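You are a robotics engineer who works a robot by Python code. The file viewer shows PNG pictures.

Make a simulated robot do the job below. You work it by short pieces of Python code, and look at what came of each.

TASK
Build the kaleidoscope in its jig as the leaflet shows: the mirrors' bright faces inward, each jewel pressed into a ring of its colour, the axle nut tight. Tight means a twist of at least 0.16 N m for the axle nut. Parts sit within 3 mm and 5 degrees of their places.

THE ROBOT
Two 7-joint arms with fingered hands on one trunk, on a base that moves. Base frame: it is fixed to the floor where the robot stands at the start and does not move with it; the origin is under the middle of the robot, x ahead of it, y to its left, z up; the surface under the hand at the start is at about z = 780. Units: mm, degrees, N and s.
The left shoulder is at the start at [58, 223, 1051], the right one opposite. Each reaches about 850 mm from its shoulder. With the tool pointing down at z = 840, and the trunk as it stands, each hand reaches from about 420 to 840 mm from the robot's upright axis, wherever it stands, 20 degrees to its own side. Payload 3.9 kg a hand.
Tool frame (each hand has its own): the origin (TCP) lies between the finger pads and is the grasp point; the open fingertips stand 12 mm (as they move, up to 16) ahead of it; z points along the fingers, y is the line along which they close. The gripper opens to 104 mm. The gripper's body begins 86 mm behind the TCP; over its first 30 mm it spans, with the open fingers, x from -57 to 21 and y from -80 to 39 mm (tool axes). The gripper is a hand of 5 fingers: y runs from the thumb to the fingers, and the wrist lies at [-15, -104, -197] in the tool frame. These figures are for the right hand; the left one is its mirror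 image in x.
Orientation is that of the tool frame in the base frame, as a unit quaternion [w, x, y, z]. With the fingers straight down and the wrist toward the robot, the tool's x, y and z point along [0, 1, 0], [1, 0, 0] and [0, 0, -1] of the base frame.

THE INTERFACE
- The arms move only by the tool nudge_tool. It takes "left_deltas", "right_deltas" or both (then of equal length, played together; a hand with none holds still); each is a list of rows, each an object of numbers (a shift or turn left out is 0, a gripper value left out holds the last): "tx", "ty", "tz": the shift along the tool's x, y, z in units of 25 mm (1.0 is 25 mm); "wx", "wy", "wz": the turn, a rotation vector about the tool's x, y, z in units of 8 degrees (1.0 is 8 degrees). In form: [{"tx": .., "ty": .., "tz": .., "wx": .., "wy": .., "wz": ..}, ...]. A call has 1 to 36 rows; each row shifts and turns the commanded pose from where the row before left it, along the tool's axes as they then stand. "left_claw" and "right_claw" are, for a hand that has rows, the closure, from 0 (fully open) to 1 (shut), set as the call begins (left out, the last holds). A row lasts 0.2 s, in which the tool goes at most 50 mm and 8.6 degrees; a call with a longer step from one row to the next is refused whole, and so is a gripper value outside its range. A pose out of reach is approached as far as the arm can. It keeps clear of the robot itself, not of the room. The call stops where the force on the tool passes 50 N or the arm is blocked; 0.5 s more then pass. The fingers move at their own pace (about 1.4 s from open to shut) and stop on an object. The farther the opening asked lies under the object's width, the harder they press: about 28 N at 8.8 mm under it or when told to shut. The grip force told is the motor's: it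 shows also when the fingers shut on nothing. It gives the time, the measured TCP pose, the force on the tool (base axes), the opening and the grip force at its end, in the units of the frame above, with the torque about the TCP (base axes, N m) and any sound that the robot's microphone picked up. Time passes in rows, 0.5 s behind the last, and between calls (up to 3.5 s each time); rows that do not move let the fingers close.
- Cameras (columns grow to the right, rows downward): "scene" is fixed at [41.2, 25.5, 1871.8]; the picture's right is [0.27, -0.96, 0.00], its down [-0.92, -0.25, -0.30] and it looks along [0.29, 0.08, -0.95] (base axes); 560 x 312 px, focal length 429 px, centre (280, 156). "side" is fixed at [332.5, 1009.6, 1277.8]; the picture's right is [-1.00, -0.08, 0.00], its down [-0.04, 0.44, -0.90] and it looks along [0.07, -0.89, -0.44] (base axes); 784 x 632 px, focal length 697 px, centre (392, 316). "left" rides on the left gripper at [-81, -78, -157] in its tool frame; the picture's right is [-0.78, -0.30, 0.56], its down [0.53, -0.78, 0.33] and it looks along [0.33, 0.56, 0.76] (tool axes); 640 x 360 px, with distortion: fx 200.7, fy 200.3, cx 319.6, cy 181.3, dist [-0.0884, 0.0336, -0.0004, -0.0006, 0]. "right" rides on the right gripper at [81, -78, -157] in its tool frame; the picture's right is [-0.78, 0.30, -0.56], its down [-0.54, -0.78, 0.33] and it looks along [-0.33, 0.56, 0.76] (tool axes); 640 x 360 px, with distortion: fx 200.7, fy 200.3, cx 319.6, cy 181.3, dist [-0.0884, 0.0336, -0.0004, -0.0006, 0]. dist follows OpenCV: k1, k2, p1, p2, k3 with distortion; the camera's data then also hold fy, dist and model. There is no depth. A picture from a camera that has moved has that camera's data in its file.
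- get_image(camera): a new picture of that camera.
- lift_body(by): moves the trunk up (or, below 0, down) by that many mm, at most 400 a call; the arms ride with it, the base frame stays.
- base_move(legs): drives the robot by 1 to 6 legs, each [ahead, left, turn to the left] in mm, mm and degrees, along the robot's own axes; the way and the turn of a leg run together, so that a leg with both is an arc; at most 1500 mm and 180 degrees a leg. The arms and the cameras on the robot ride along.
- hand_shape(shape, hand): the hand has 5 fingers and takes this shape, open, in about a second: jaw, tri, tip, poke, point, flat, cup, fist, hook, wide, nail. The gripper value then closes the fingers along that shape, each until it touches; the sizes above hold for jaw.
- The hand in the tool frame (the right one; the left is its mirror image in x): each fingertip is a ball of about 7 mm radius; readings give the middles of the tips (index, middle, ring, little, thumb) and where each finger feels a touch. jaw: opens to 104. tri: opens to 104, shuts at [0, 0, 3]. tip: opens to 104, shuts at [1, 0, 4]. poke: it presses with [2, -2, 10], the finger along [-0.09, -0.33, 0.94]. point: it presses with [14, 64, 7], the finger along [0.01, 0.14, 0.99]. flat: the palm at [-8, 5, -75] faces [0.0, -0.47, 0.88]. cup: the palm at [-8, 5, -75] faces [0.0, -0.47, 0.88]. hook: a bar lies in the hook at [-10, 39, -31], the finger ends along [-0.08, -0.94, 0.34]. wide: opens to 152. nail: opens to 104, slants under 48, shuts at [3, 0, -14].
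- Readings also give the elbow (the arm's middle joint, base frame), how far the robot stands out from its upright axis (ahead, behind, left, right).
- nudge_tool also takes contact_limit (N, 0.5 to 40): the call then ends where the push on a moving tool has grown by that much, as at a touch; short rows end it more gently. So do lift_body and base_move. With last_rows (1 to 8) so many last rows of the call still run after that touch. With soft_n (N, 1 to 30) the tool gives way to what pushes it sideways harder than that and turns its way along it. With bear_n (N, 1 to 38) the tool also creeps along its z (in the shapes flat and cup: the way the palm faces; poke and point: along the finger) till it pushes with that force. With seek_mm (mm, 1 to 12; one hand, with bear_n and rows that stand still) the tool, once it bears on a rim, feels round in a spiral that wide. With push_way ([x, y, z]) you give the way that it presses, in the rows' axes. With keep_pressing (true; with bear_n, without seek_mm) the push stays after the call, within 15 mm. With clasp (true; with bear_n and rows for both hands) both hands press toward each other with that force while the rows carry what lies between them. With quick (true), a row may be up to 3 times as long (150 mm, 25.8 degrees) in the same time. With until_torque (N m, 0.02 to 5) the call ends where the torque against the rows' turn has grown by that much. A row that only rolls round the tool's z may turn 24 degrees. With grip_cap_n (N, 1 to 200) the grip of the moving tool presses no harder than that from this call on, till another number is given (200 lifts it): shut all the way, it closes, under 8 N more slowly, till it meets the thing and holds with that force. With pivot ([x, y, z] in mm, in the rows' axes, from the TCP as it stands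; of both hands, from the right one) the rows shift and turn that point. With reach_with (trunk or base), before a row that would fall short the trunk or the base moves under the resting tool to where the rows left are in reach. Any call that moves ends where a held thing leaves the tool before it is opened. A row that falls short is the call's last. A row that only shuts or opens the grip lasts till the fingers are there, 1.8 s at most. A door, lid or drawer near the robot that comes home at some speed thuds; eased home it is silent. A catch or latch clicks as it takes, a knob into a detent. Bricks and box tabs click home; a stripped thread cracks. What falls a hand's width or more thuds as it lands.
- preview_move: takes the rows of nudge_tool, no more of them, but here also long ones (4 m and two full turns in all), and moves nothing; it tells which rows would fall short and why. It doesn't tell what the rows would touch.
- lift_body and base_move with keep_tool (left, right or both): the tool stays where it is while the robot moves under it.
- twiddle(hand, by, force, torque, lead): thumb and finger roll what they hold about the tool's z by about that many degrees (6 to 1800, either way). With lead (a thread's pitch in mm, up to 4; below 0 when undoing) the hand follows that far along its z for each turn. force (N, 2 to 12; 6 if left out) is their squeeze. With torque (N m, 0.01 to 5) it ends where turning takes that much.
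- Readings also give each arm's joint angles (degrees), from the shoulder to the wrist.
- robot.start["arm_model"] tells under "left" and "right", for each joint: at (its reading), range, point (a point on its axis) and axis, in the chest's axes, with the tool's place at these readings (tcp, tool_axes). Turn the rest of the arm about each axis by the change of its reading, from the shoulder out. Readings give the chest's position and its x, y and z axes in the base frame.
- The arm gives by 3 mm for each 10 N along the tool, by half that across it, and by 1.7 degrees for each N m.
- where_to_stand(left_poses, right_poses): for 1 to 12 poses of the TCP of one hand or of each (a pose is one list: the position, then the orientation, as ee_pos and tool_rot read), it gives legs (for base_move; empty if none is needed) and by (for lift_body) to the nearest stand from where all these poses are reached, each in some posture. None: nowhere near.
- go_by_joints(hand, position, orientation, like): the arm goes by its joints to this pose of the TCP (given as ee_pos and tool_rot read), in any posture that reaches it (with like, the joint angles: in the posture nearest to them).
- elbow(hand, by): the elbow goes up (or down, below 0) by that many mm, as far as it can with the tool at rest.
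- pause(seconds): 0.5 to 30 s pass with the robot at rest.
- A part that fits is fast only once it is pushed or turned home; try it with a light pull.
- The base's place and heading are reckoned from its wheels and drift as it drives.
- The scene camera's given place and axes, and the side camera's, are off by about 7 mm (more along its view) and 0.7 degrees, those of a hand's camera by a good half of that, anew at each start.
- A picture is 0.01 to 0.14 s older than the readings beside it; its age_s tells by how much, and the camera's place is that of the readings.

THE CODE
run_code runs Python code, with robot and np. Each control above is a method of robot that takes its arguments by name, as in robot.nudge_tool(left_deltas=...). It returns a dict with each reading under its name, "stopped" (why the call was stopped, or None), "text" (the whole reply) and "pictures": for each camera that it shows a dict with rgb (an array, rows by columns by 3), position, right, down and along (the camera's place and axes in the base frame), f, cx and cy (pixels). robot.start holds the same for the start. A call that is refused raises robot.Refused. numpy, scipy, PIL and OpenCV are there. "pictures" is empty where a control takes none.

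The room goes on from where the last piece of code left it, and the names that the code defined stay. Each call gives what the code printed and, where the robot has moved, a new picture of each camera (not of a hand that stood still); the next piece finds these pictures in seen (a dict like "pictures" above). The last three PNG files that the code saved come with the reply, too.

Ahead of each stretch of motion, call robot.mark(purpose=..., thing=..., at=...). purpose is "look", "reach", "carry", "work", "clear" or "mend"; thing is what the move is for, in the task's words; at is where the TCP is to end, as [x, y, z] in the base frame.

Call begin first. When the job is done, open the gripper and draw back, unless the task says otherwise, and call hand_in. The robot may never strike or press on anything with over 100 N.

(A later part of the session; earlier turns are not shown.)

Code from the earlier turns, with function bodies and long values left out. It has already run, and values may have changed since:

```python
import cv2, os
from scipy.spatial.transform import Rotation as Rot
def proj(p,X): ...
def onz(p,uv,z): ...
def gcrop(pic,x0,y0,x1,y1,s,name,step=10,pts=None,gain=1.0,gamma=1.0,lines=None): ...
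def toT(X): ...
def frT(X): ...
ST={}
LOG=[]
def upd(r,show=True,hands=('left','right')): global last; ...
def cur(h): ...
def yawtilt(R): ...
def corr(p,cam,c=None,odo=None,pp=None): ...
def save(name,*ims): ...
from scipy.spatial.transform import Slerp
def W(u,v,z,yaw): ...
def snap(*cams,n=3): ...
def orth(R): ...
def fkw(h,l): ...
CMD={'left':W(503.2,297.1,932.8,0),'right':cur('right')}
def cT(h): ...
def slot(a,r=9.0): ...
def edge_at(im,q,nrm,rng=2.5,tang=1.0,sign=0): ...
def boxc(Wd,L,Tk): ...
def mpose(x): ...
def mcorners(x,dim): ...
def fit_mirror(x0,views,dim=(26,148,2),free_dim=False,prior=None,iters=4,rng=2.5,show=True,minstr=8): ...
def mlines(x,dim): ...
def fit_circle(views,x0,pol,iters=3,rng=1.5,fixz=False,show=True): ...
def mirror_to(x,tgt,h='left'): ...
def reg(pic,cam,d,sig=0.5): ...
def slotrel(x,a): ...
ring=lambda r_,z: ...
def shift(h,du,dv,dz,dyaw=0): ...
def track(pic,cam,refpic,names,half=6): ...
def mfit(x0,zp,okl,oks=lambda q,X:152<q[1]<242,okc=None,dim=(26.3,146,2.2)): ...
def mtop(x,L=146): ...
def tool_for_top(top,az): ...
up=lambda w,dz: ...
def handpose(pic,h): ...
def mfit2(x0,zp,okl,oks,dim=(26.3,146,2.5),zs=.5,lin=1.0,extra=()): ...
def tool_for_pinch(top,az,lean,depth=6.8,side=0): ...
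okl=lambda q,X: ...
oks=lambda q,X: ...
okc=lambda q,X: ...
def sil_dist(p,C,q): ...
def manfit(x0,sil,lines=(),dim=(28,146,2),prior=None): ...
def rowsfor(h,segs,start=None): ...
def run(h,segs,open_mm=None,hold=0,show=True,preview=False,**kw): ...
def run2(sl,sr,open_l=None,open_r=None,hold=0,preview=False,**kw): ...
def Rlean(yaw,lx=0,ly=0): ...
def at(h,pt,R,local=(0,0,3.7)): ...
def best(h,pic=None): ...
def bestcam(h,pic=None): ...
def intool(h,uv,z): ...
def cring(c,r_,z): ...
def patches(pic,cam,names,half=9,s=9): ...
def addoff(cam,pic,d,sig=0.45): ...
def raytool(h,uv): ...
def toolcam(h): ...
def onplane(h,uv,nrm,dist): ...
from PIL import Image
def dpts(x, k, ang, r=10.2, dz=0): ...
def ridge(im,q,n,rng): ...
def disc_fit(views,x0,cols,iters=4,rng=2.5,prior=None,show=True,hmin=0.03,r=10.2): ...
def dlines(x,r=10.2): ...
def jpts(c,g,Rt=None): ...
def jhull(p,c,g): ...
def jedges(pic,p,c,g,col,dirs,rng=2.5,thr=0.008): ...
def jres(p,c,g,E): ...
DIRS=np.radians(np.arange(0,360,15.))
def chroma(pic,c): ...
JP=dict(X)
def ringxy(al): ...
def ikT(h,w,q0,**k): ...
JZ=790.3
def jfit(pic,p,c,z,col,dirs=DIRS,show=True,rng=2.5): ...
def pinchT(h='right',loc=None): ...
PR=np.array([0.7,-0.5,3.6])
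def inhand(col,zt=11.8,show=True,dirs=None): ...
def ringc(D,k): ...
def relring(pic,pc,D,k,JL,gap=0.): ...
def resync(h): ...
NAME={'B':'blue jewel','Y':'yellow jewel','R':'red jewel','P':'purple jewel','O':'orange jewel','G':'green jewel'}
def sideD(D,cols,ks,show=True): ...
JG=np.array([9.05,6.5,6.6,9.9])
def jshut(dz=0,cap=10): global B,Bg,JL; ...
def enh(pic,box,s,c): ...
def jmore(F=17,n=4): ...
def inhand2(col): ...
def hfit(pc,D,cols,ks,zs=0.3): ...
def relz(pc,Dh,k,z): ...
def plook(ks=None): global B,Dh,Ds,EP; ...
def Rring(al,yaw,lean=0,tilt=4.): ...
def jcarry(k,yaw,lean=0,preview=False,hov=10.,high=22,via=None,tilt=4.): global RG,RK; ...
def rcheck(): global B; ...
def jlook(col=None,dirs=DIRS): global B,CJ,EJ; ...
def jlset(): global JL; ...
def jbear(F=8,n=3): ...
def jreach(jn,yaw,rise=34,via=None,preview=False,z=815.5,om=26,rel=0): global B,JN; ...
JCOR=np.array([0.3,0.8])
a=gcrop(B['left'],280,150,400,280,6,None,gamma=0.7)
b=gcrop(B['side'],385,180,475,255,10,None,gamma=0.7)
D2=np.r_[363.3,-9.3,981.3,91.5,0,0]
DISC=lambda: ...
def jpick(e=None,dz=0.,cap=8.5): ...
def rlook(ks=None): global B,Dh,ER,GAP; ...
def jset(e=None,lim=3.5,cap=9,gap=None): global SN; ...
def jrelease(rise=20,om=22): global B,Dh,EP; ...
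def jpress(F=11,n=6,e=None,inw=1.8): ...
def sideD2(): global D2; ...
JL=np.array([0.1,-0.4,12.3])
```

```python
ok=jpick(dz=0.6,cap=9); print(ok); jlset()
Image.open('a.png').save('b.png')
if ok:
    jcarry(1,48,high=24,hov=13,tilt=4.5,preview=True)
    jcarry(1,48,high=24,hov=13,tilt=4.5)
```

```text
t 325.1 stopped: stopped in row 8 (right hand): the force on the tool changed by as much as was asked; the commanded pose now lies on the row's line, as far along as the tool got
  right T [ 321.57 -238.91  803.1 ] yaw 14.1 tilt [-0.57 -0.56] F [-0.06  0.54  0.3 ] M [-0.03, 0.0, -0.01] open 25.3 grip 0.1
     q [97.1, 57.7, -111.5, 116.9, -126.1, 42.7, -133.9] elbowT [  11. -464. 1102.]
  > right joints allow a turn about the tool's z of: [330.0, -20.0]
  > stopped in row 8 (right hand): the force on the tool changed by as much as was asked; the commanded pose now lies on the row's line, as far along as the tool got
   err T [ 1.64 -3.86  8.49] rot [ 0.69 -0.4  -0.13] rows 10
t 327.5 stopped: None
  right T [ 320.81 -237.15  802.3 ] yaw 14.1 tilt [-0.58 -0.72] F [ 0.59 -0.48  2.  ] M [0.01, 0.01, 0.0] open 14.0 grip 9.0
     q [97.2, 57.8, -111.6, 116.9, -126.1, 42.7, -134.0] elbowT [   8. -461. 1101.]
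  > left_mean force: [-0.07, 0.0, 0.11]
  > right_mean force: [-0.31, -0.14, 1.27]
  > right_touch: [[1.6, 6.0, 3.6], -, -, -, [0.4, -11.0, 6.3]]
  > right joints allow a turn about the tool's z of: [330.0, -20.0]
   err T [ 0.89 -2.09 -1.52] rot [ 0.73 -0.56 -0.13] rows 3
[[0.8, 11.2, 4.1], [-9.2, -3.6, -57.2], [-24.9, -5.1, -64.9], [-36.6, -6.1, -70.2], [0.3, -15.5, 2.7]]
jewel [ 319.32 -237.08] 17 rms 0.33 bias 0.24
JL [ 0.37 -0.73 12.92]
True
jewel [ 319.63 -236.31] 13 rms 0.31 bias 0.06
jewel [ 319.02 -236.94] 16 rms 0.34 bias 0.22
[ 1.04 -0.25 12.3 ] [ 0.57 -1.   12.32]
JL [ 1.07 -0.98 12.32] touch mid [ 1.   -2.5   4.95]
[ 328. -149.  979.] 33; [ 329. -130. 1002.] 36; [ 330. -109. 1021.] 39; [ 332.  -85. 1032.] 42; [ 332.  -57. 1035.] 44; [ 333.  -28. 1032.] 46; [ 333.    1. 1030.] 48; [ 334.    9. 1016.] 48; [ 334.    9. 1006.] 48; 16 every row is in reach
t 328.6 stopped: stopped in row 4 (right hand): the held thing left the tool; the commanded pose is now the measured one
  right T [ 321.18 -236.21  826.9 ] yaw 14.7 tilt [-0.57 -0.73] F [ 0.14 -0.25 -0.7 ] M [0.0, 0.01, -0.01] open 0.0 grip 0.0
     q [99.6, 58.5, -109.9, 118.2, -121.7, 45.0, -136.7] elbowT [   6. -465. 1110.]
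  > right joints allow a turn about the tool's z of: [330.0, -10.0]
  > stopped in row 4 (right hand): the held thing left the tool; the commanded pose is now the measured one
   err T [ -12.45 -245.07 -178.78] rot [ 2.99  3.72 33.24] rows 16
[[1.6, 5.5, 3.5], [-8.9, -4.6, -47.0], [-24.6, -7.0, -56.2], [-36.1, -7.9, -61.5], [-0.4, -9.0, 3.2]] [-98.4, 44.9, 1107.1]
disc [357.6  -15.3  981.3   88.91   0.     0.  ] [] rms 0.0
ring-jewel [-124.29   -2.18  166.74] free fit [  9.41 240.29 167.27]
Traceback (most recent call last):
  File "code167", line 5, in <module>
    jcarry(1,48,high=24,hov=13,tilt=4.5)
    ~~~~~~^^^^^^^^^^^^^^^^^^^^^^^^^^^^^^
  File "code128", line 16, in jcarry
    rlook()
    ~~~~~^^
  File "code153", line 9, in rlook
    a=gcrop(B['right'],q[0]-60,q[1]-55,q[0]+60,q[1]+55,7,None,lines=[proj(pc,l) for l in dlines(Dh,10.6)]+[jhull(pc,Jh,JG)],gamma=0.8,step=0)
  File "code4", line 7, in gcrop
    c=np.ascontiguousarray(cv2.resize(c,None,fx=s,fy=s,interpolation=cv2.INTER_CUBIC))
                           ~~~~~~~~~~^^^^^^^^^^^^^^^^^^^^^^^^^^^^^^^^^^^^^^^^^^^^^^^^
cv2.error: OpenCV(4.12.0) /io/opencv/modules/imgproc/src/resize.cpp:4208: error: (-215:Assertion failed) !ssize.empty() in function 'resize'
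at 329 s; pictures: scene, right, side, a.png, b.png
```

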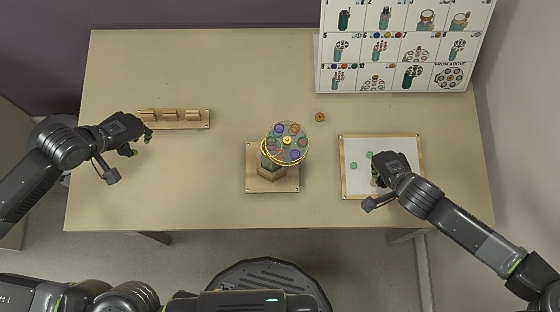

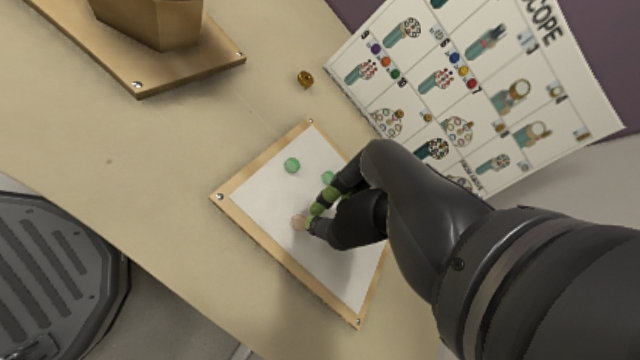

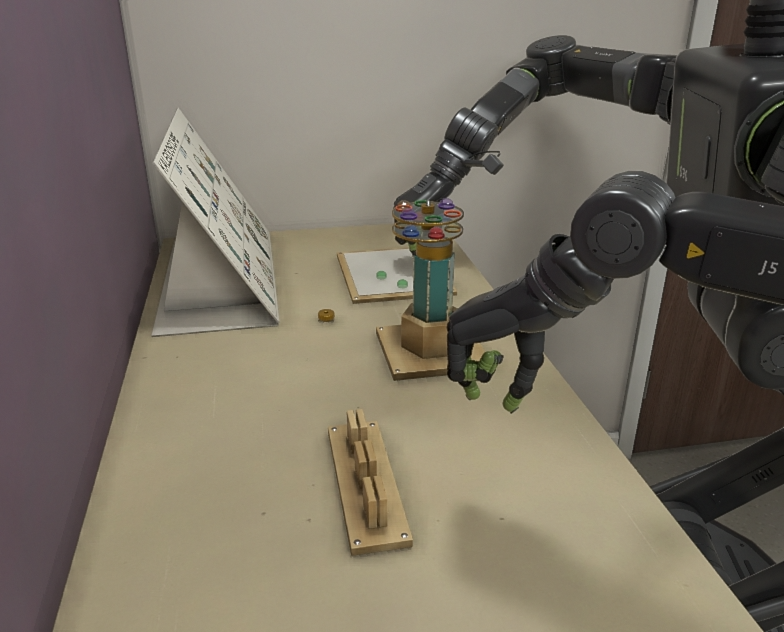

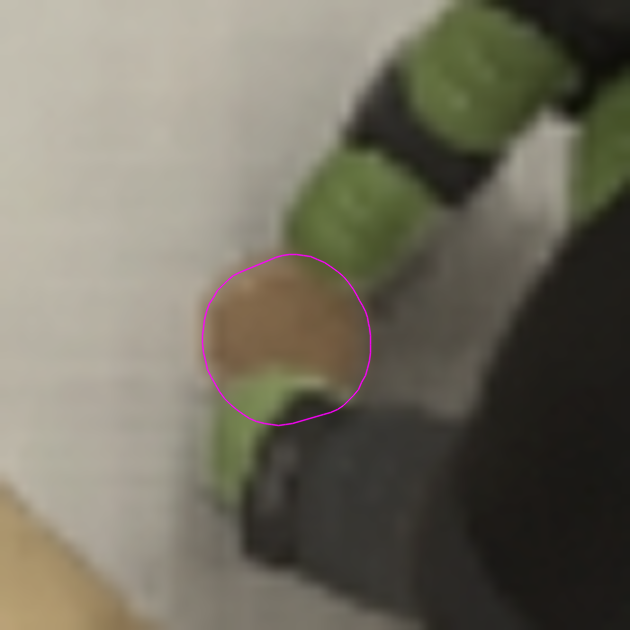

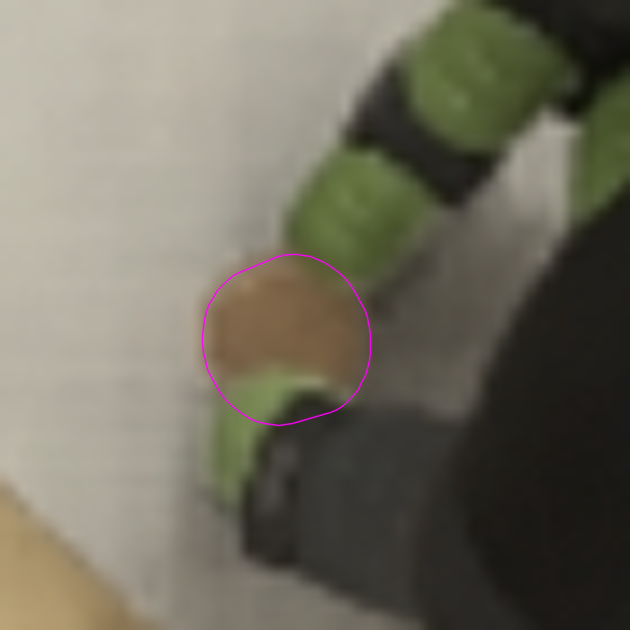

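```python
import inspect
print(JCOR,JZ,JG,DIRS,PR)
B=snap('right','side','scene',n=4)
save('a.png',gcrop(B['right'],250,160,370,280,6,None,gamma=0.9))
save('b.png',B['side']['rgb'])
print(last['text'])
```

```text
[0.3 0.8] 790.3 [9.05 6.5  6.6  9.9 ] [0.   0.26 0.52 0.79 1.05 1.31 1.57 1.83 2.09 2.36 2.62 2.88 3.14 3.4  3.67 3.93 4.19 4.45 4.71 4.97 5.24 5.5  5.76 6.02] [ 0.7 -0.5  3.6]
t: 328.6
left_ee_pos: [281.2, 429.2, 906.9]
left_tool_rot: [-0.005, 0.849, 0.528, 0.003]
left_wrist_force: [-0.4, 0.1, -0.6]
left_moment: [0.01, 0.0, -0.02]
left_opening: 24.8
left_gripper_force: 0.1
left_shape: tip
left_fingertips: [[-0.2, 19.7, 3.5], [8.1, -3.2, -46.4], [24.3, -7.1, -55.5], [36.0, -8.4, -60.7], [1.0, -20.3, 3.6]]
left_joint angles: [109.7, 99.1, -102.1, 123.6, 89.6, -55.9, -1.9]
left_elbow: [-89.9, 594.7, 1088.4]
right_ee_pos: [372.5, -142.1, 826.9]
right_tool_rot: [0.001, 0.499, 0.867, -0.008]
right_wrist_force: [0.2, -0.2, -0.7]
right_moment: [0.0, 0.01, -0.01]
right_opening: 0.0
right_gripper_force: 0.0
right_shape: tip
right_fingertips: [[1.6, 5.5, 3.5], [-8.9, -4.6, -47.0], [-24.6, -7.0, -56.2], [-36.1, -7.9, -61.5], [-0.4, -9.0, 3.2]]
right_joint angles: [99.6, 58.5, -109.9, 118.2, -121.7, 45.0, -136.7]
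right_elbow: [129.5, -447.0, 1109.8]
right joints allow a turn about the tool's z of: [330.0, -10.0]
trunk travel left (down, up): [-223.0, 168.0]
robot x, y, heading: [-97.4, 43.9, -0.1]
stands out: [524.0, 406.0, 615.0, 565.0]
chest position: [-98.4, 44.9, 1107.1]
chest axes: [[0.9947, 0.0, -0.1029], [0.0, 1.0, -0.0003], [0.1029, 0.0003, 0.9947]]
stopped in row 4 (right hand): the held thing left the tool; the commanded pose is now the measured one
at 329 s; pictures: a.png, b.png
```

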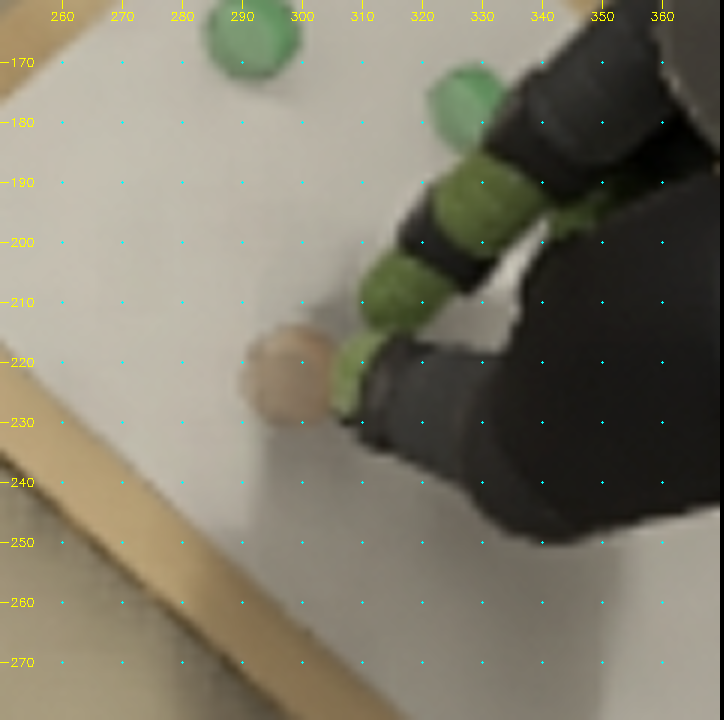

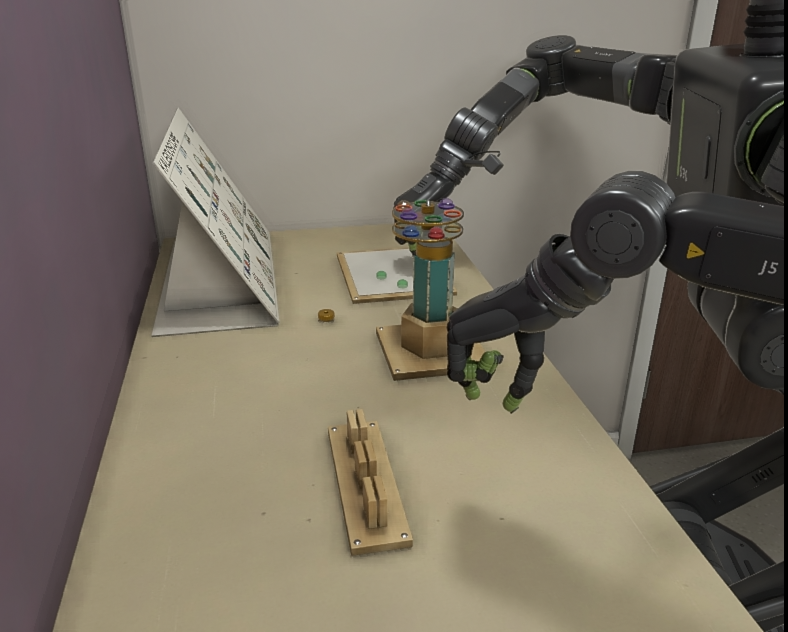

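```python
CMD['right']=cur('right')
pc=bestcam('right')
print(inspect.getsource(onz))
c0=toT(onz(pc,(298,222),795))
print(c0)
c=jfit(B['right'],pc,c0[:2],JZ,'O',dirs=np.radians(np.r_[60:300:15]),rng=3.5)
c=jfit(B['right'],pc,c,JZ,'O',dirs=np.radians(np.r_[60:300:15]),rng=2.5)
a=gcrop(B['right'],275,195,325,245,12,None,lines=[jhull(pc,[*c,JZ],JG)],gamma=0.9,step=0)
b=gcrop(B['right'],275,195,325,245,12,None,gamma=0.9,step=0)
save('a.png',a,b)
print(pinchT())
```

```text
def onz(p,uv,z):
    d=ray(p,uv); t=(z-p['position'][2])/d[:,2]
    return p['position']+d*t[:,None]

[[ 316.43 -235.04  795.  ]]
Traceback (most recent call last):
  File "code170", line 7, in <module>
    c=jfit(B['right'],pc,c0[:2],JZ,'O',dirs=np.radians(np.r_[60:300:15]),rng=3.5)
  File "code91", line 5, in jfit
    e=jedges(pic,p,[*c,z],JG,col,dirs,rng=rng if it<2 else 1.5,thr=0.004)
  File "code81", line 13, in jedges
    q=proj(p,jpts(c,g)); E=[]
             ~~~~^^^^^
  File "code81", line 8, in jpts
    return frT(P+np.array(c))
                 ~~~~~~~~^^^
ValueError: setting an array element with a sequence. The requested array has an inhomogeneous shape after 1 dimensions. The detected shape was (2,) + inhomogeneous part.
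at 329 s; pictures: none, as the robot has not moved
```

```python
c0=c0[0]
c=jfit(B['right'],pc,c0[:2],JZ,'O',dirs=np.radians(np.r_[60:300:15]),rng=3.5)
c=jfit(B['right'],pc,c,JZ,'O',dirs=np.radians(np.r_[60:300:15]),rng=2.5)
a=gcrop(B['right'],275,195,325,245,12,None,lines=[jhull(pc,[*c,JZ],JG)],gamma=0.9,step=0)
b=gcrop(B['right'],275,195,325,245,12,None,gamma=0.9,step=0)
save('a.png',a,b)
print(pinchT())
```

```text
jewel [ 317.8  -236.79] 16 rms 0.31 bias 0.18
jewel [ 317.8  -236.79] 16 rms 0.31 bias 0.18
[ 319.89 -236.35  823.28]
at 329 s; pictures: a.png
```

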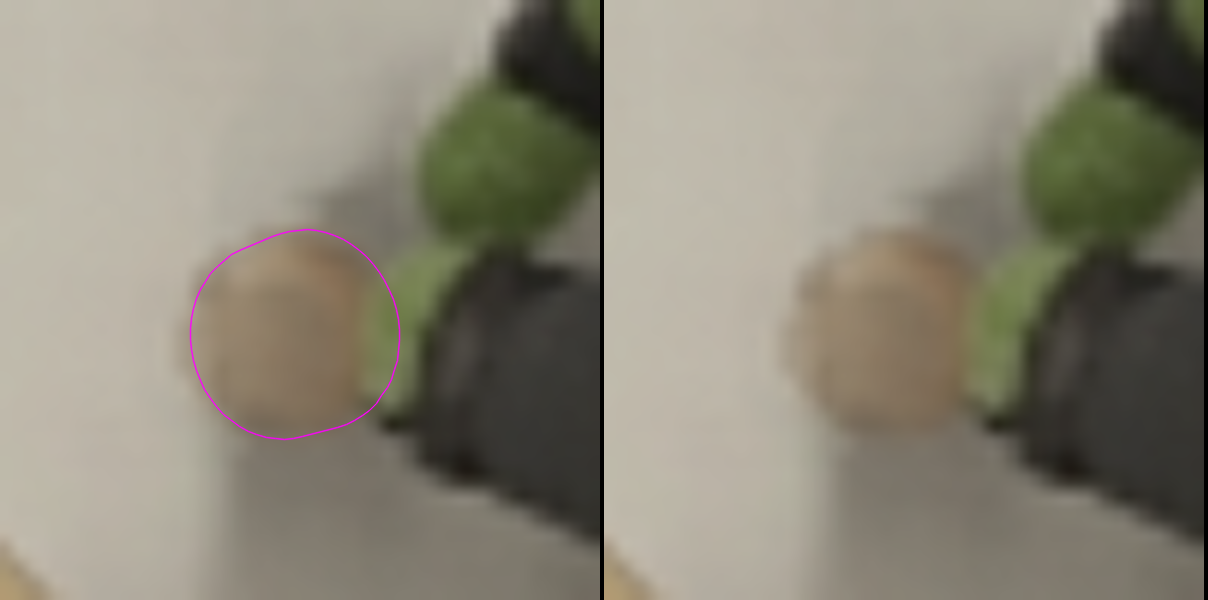

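```python
JP['O2']=c-JCOR; JN='O2'
robot.mark(purpose='mend',thing=NAME['O'],at=list(frT([c[0],c[1],820])))
r=run('right',[([shift('right',-2.0,-0.6,-2)],dict(n=1,ease=False)),([shift('right',-2.2,-0.8,-7.5)],dict(n=2,ease=False))],open_mm=26)
jlook()
```

```text
t 329.6 stopped: None
  right T [ 317.28 -236.79  818.8 ] yaw 14.7 tilt [-0.65 -0.81] F [-0.62 -0.35  0.1 ] M [0.03, 0.0, -0.02] open 24.2 grip 0.0
     q [98.5, 58.5, -110.1, 118.2, -123.2, 44.5, -136.0] elbowT [   2. -465. 1108.]
  > right joints allow a turn about the tool's z of: [330.0, -20.0]
   err T [-1.7   0.22 -0.6 ] rot [ 0.1  -0.06 -0.  ] rows 3
jewel [ 316.88 -236.29] 21 rms 0.35 bias 0.30
pinch [ 317.37 -236.31  814.88] corr [-0.49  0.02] chest [-98.8, 45.3, 1107.1]
at 330 s; pictures: scene, right, side, a.png
```

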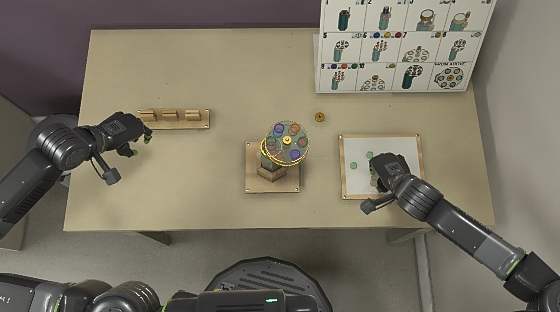

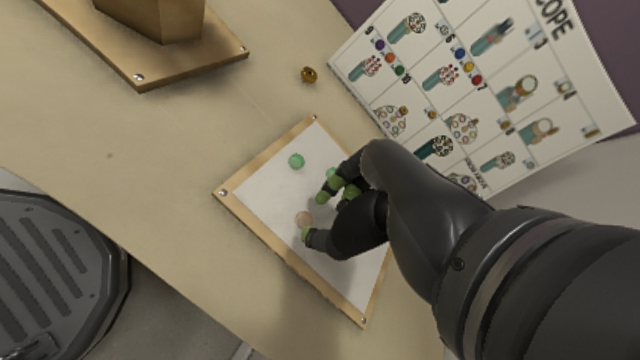

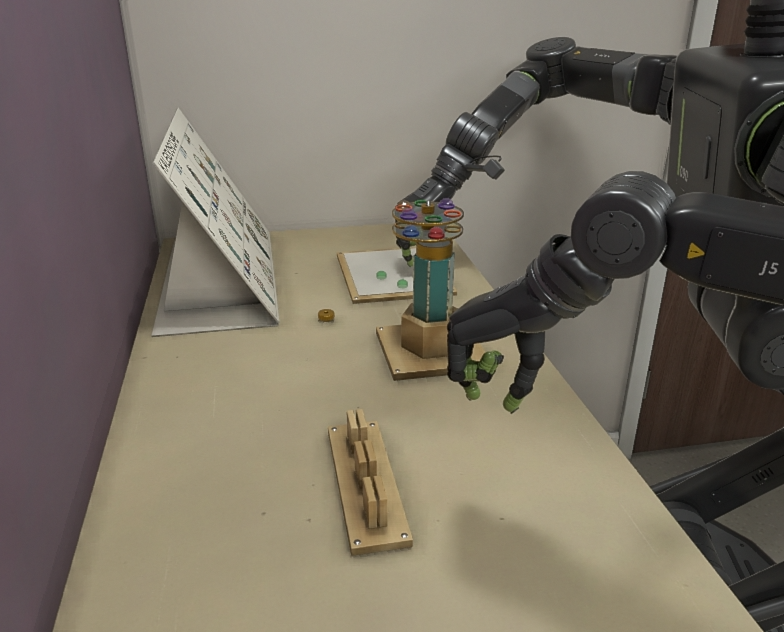

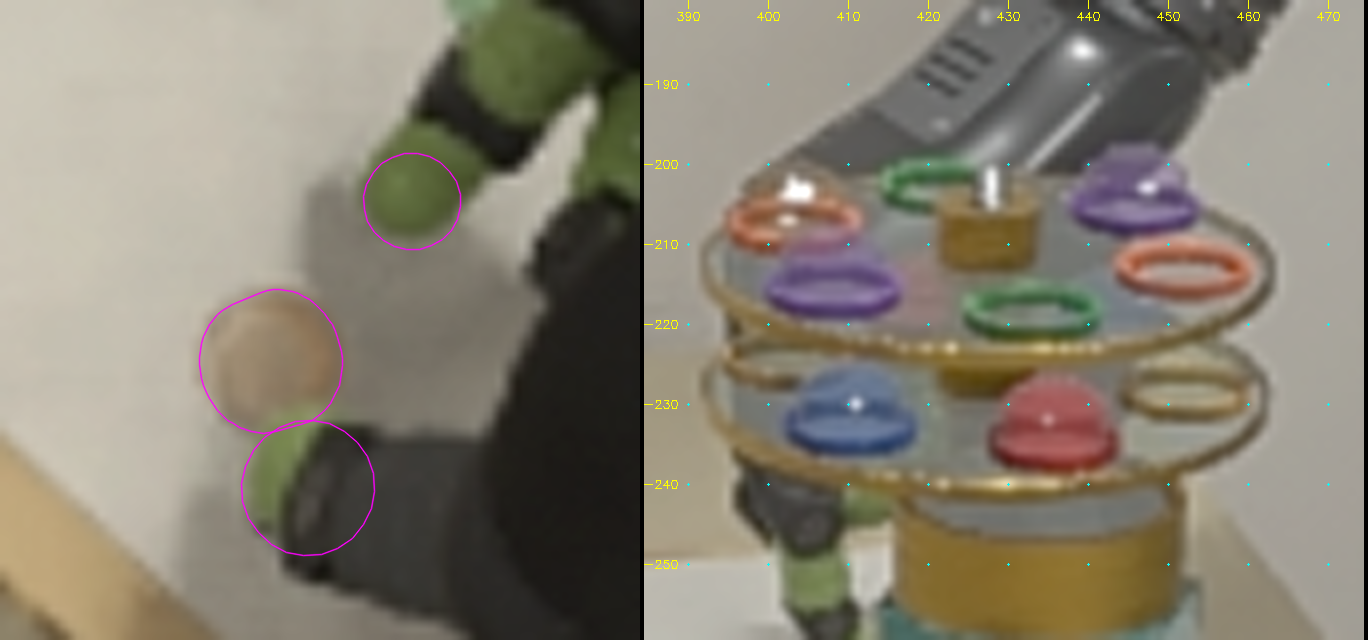

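```python
B=snap('right','side','scene',n=10)
def stretch(pic,x0,y0,x1,y1,s):
    c=pic['rgb'][y0:y1,x0:x1].astype(np.float32); g=c.mean(2); lo,hi=np.percentile(g,[8,99])
    c=np.clip((c-lo*.9)/(hi-lo*.9),0,1)*255
    return cv2.resize(c.astype(np.uint8),None,fx=s,fy=s,interpolation=cv2.INTER_CUBIC)
a=stretch(B['right'],288,204,318,234,18); b=stretch(B['right'],281,146,311,176,18)
save('a.png',a,b)
ps=corr(B['side'],'side'); q=proj(ps,frT([*CJ,795]))[0]; print(q)
pz=corr(B['scene'],'scene'); q2=proj(pz,frT([*CJ,795]))[0]; print(q2)
save('b.png',gcrop(B['side'],q[0]-40,q[1]-20,q[0]+20,q[1]+25,12,None,step=0),gcrop(B['scene'],q2[0]-30,q2[1]-30,q2[0]+15,q2[1]+15,12,None,step=0))
pc=bestcam('right')
print(proj(pc,frT([[*CJ,790.3],[*CJ,800.2]])))
```

```text
[421.15 270.71]
[372.89 181.53]
[[301.98 220.18]
 [306.63 218.58]]
at 330 s; pictures: a.png, b.png
```

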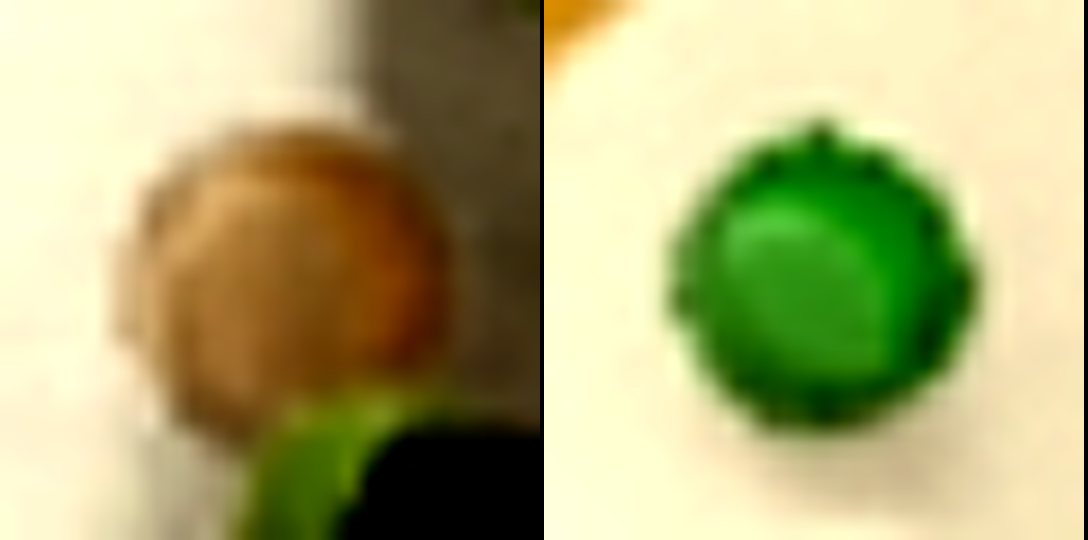

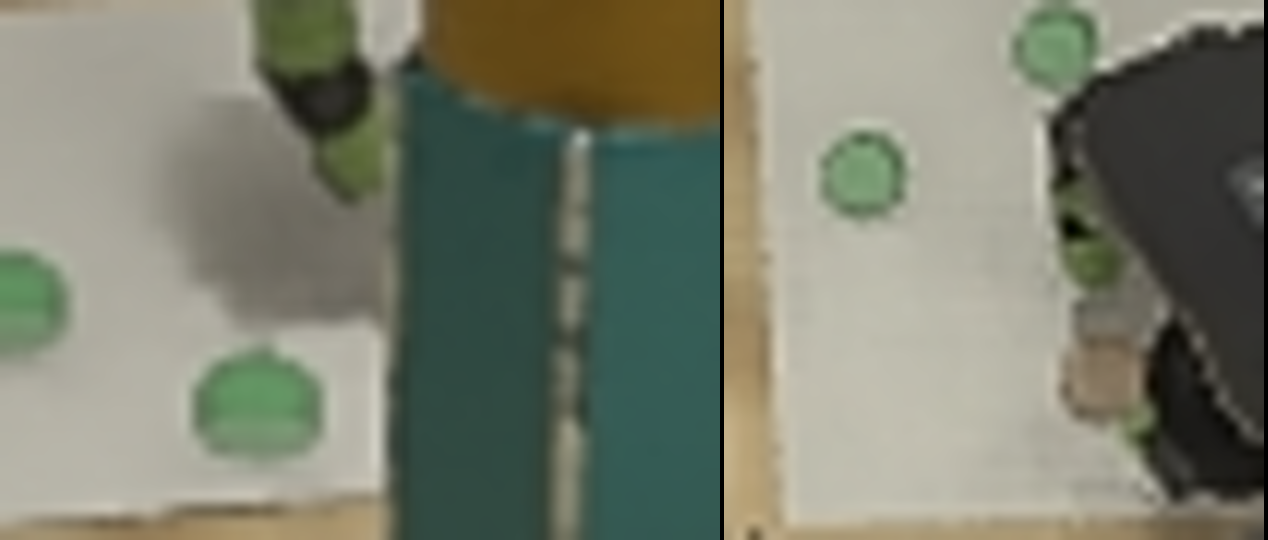

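```python
def jpick2(e=None,dz=0.,cap=8.5,purpose='reach'):
    e=EJ if e is None else e; z=pinchT()[2]; d=z-798.7
    robot.mark(purpose=purpose,thing=NAME[JN[0]],at=list(frT([*CJ,802])))
    r=run('right',[([shift('right',e[0],e[1],-(d-9)),shift('right',e[0],e[1],-(d-3.5))],dict(n=3,ease=False)),([shift('right',e[0],e[1],-(d+5))],dict(n=7,ease=False))],contact_limit=1.5)
    if r['stopped'] is None: print('NO TOUCH'); return False
    z=toT(cur('right')[0])[2]
    if z>805.5: print('HIGH TOUCH'); return False
    jshut(dz,cap); return ST['right_gripper_force']>5 and 11<ST['right_opening']<18
sideD2(); print(D2)
ok=jpick2(e=EJ+[0.3,0],dz=0,cap=9,purpose='mend'); print(ok)
if ok: jlset()
```

```text
disc [363.6   -9.36 981.38  88.03   0.15   0.24] [(0, 14), (1, 17), (2, 5), (3, 8), (4, 14), (5, 11)] rms 0.27749850104516466
[363.6   -9.3  981.3   88.83   0.     0.  ]
t 332.0 stopped: stopped in row 9 (right hand): the force on the tool changed by as much as was asked; the commanded pose now lies on the row's line, as far along as the tool got
  right T [ 318.18 -237.66  801.6 ] yaw 14.7 tilt [-0.65 -0.81] F [ 0.67 -0.19 -0.2 ] M [-0.02, -0.01, -0.01] open 24.4 grip 0.1
     q [96.1, 58.2, -110.4, 117.2, -126.0, 43.2, -134.9] elbowT [   7. -464. 1100.]
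  > right joints allow a turn about the tool's z of: [330.0, -20.0]
  > stopped in row 9 (right hand): the force on the tool changed by as much as was asked; the commanded pose now lies on the row's line, as far along as the tool got
   err T [-0.61 -0.68  3.38] rot [ 0.1  -0.06 -0.  ] rows 10
t 333.7 stopped: None
  right T [ 317.82 -237.46  802.1 ] yaw 14.7 tilt [-0.65 -0.81] F [ 0.57  0.57 -0.4 ] M [-0.05, 0.02, 0.06] open 13.1 grip 9.0
     q [96.1, 58.1, -110.3, 117.3, -126.1, 43.2, -134.7] elbowT [   7. -464. 1100.]
  > left_mean force: [0.05, 0.21, 0.11]
  > right_mean force: [-0.09, 0.23, 0.3]
  > right_touch: [[0.8, 8.9, 3.6], -, -, -, [-0.3, -8.0, 3.5]]
  > right joints allow a turn about the tool's z of: [330.0, -20.0]
   err T [-0.97 -0.47  0.5 ] rot [ 0.1  -0.06 -0.  ] rows 3
[[0.8, 13.7, 4.0], [-8.0, -3.2, -55.3], [-25.0, -6.0, -62.8], [-36.5, -7.2, -68.6], [-0.2, -13.1, 2.6]]
jewel [ 319.01 -235.44] 19 rms 0.40 bias 0.32
JL [ 1.87  1.76 12.31]
True
jewel [ 319.21 -234.81] 15 rms 0.35 bias 0.22
jewel [ 318.99 -235.43] 19 rms 0.40 bias 0.32
[ 2.44  2.1  12.26] [ 1.89  1.74 12.27]
JL [ 1.77  1.82 12.27] touch mid [0.25 0.45 3.55]
at 334 s; pictures: scene, right, side, a.png
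```

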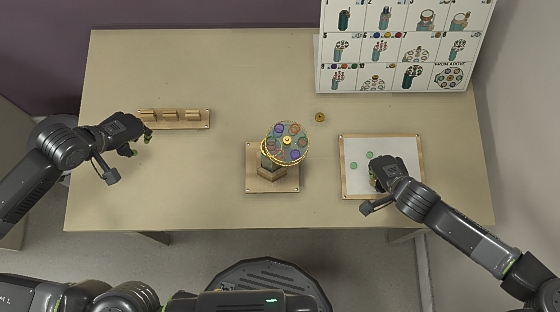

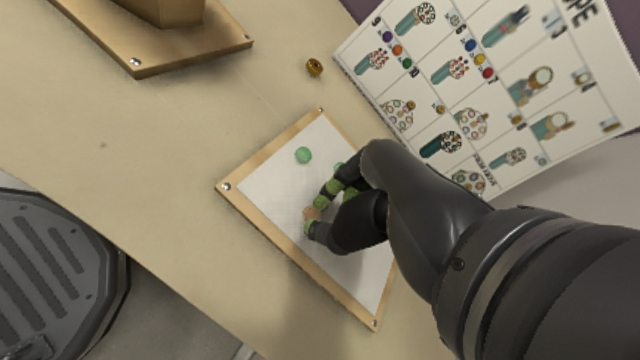

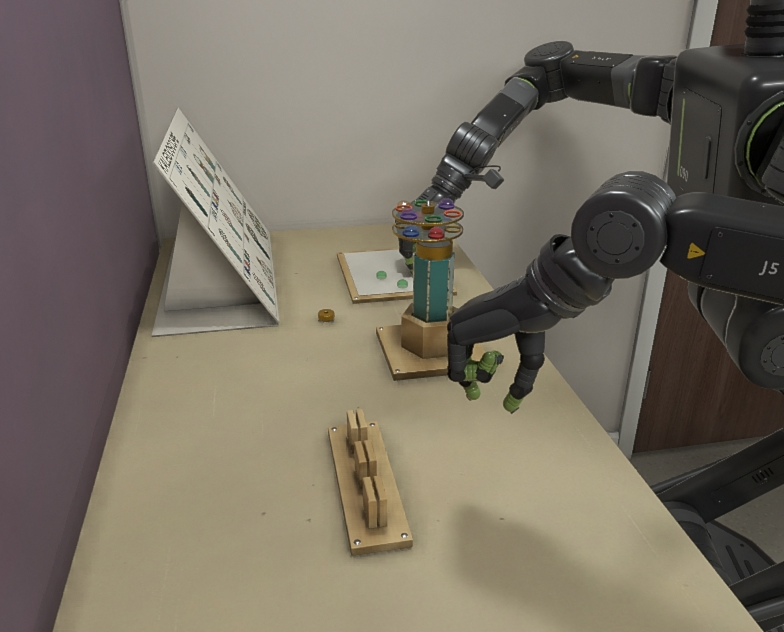

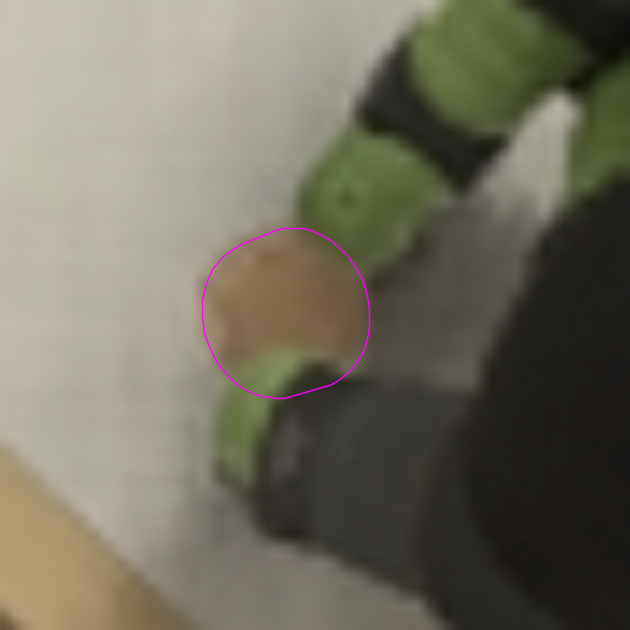

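```python
for l in LOG[-110:]:
    if l.get('right_gripper_force',0)>4 and l['right_ee_pos'][2]<810: print(l['t'],l['right_ee_pos'][2],l['right_opening'],l['right_gripper_force'],l.get('right_touch'))
jcarry(1,48,high=24,hov=13,tilt=4.5,preview=True)
```

```text
84.2 795.7 41.7 12.5 [[7.3, 23.6, 4.8], [-8.5, 22.2, 3.9], None, None, [0.1, -26.2, 2.9]]
155.0 805.4 12.7 5.0 [[1.4, 9.7, 6.8], None, None, None, [-0.1, -7.8, 7.2]]
157.8 801.6 15.0 9.7 [[0.9, 9.3, 4.7], None, None, None, [0.0, -8.6, 3.9]]
181.0 802.5 13.3 9.8 [[0.7, 8.2, 4.2], None, None, None, [0.2, -8.9, 3.8]]
195.9 801.1 14.2 10.1 [[0.5, 7.8, 4.4], None, None, None, [0.8, -8.3, 4.8]]
210.3 802.6 14.0 10.4 [[-0.4, 8.1, 4.4], None, None, None, [-0.5, -10.3, 4.5]]
225.9 801.7 14.6 9.7 [[-0.3, 7.5, 4.5], None, None, None, [0.9, -10.3, 4.4]]
276.3 802.3 14.6 8.0 [[2.0, 10.3, 4.8], None, None, None, [0.7, -6.7, 3.5]]
293.7 804.1 13.3 9.0 [[1.5, 6.9, 3.9], None, None, None, [0.0, -11.1, 5.0]]
311.4 802.2 12.5 9.2 [[0.0, 7.1, 4.4], None, None, None, [0.6, -11.8, 3.9]]
327.5 802.3 14.0 9.0 [[1.6, 6.0, 3.6], None, None, None, [0.4, -11.0, 6.3]]
333.7 802.1 13.1 9.0 [[0.8, 8.9, 3.6], None, None, None, [-0.3, -8.0, 3.5]]
[ 327. -151.  977.] 33; [ 329. -132. 1000.] 36; [ 330. -111. 1020.] 39; [ 331.  -87. 1031.] 42; [ 332.  -60. 1035.] 44; [ 332.  -31. 1032.] 46; [ 332.   -1. 1030.] 48; [ 332.    6. 1016.] 48; [ 332.    6. 1006.] 48; 16 every row is in reach
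at 334 s; pictures: scene, side
```

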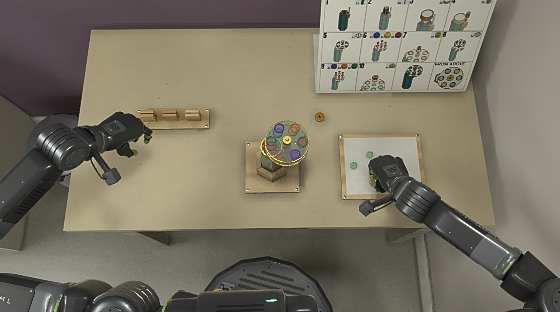

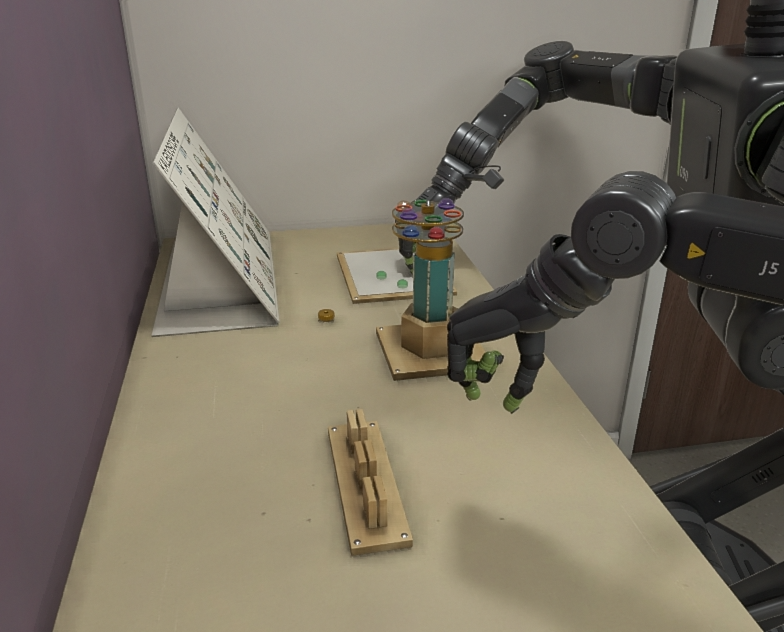

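```python
def jcarry(k,yaw,lean=0,preview=False,hov=10.,high=22,via=None,tilt=4.):
    global RK,RG
    RK=k; D,cols=DISC(); assert cols[k%3]==JN[0]
    q=ringc(np.r_[D[:4],0,0],k); c=CMD['right']; cu=toT(c[0]); RG=Rring(D[3]+60*k,yaw,lean,tilt)
    g=at('right',[q[0],q[1],q[2]+hov],RG,local=JL); zt=toT(g[0])[2]
    sl=Slerp([0,1],Rot.from_matrix([c[1],RG])); Rm=lambda f:sl([f]).as_matrix()[0]
    if via is None: via=[W(cu[0]+.2*(q[0]-cu[0]),cu[1]+.2*(-110-cu[1]),905,Rm(.25)),W(q[0]+.15*(cu[0]-q[0]),min(q[1]-65,-100),zt+high+8,Rm(.8))]
    segs=[([up(c,7)],dict(n=1)),([up(c,30)]+via+[up(g,high),g],dict(v=32,w=6,rounding=45))]
    if preview:
        for p,R in rowsfor('right',segs)[1][-9:]: print(np.round(toT(p)),round(yawtilt(R)[0]),end='; ')
        return run('right',segs,preview=True)
    robot.mark(purpose='carry',thing=NAME[JN[0]],at=list(g[0]-[0,0,hov+2]))
    r=run('right',segs); print(ST['right_fingertips'],ST['chest position'])
    if r['stopped'] is None: rlook()
jcarry(1,48,high=24,hov=13,tilt=4.5)
```

```text
t 337.8 stopped: None
  right T [ 332.91    5.92 1006.7 ] yaw 47.8 tilt [ 3.86 -2.25] F [-0.58  0.89 -0.7 ] M [0.03, 0.02, -0.01] open 13.0 grip 8.8
     q [117.6, 25.8, -95.4, 112.0, -90.8, 53.4, -152.7] elbowT [ 137. -352. 1214.]
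  > right_touch: [[1.0, 8.5, 3.5], -, -, -, [-0.3, -7.9, 5.0]]
  > right joints allow a turn about the tool's z of: [360.0, -10.0]
   err T [ 0.61 -0.44  1.06] rot [-0.06  0.04  0.19] rows 16
[[1.1, 12.7, 3.7], [-8.1, -2.3, -59.1], [-26.2, -4.7, -64.8], [-36.9, -5.6, -71.6], [-0.2, -13.1, 2.6]] [-97.8, 46.4, 1108.0]
disc [367.47  -8.54 981.09  88.57  -0.03  -0.2 ] [(0, 6), (3, 11), (5, 6)] rms 0.15001833651858185
ring-jewel [  3.07   2.4  -12.93] free fit [  3.18   2.4  -13.08]
at 338 s; pictures: scene, right, side, a.png
```

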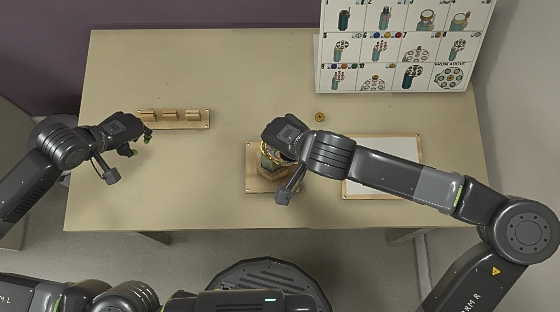

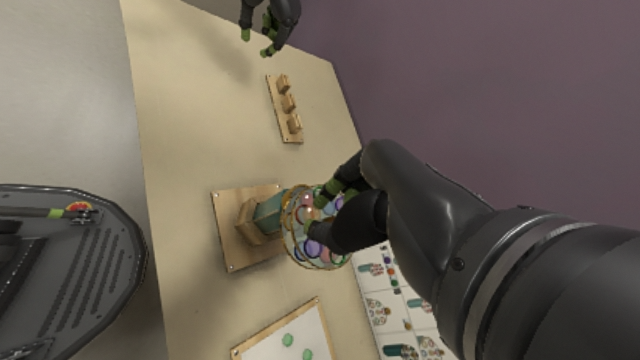

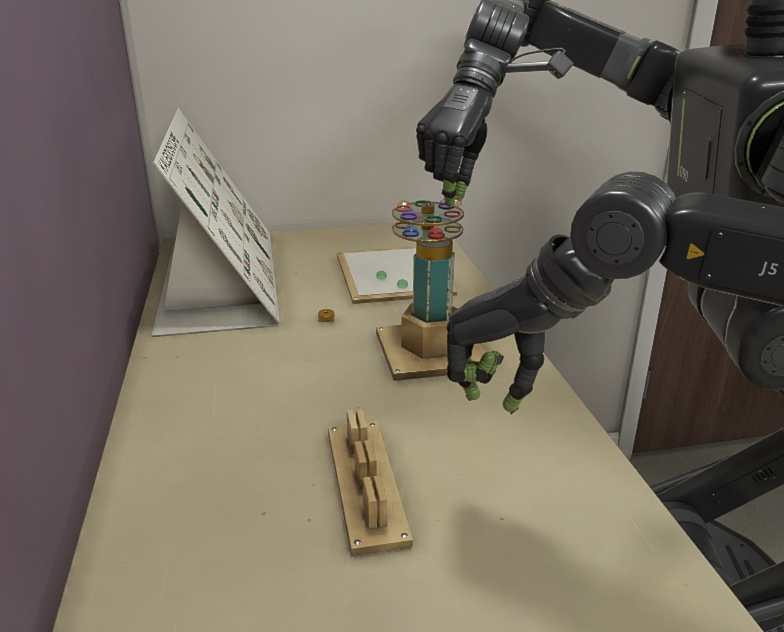

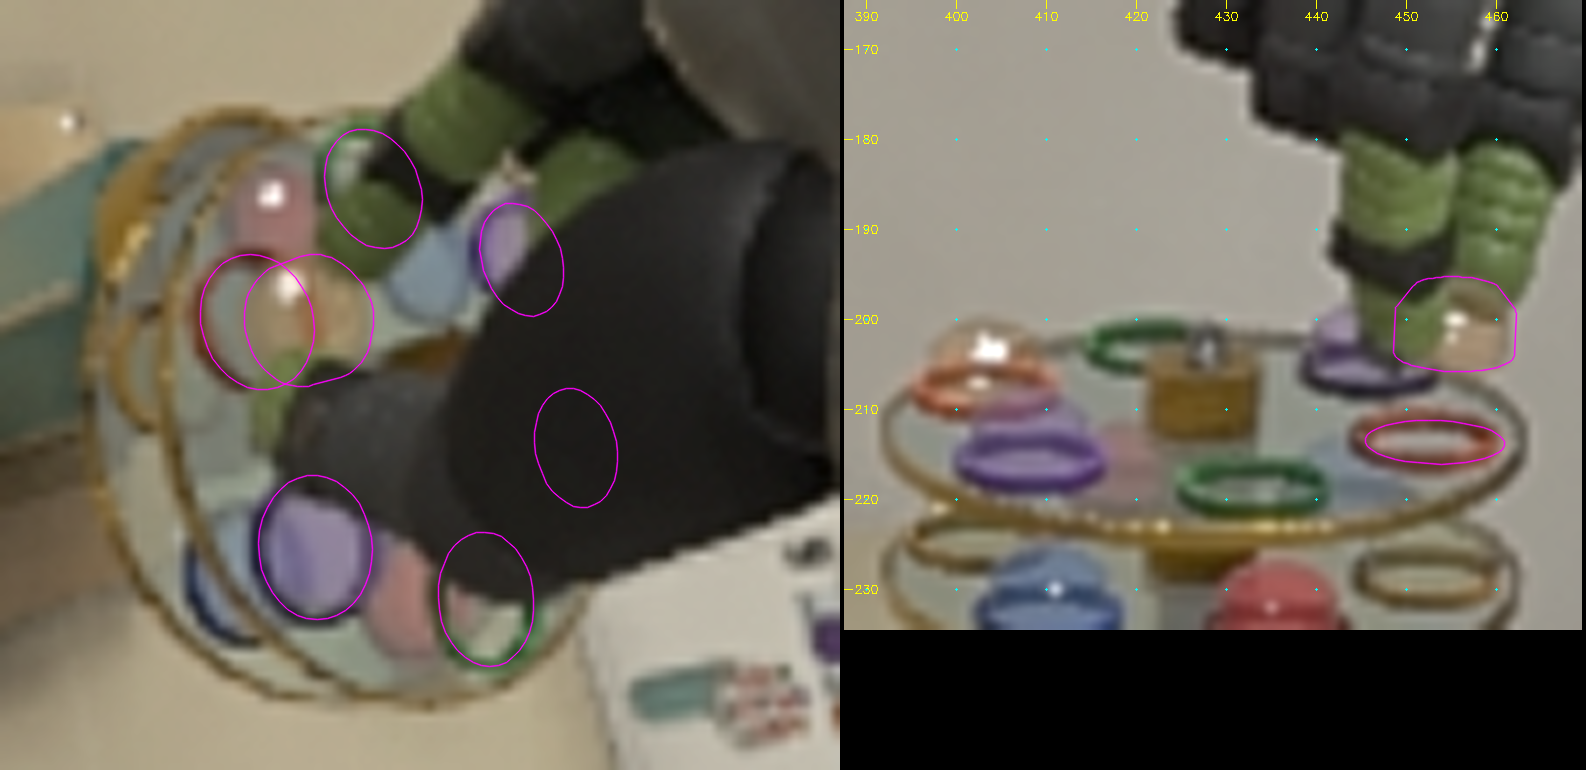

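```python
jset(np.array([3.3,2.2]),gap=12.6,lim=4)
```

```text
t 340.7 stopped: stopped in row 12 (right hand): the force on the tool changed by as much as was asked; the commanded pose now lies on the row's line, as far along as the tool got
  right T [336.36   8.28 990.4 ] yaw 47.8 tilt [ 3.86 -2.25] F [ 0.4  -0.42  0.6 ] M [-0.03, 0.02, -0.01] open 13.0 grip 8.9
     q [115.9, 25.3, -96.5, 112.1, -93.3, 52.3, -151.8] elbowT [ 139. -349. 1206.]
  > right_touch: [[0.9, 8.9, 3.5], -, -, -, [1.2, -7.6, 5.0]]
  > right joints allow a turn about the tool's z of: [360.0, -10.0]
  > heard: snap
  > stopped in row 12 (right hand): the force on the tool changed by as much as was asked; the commanded pose now lies on the row's line, as far along as the tool got
   err T [ 0.77 -0.28  7.36] rot [-0.06  0.04  0.19] rows 13
at 341 s; pictures: scene, right, side, a.png
```

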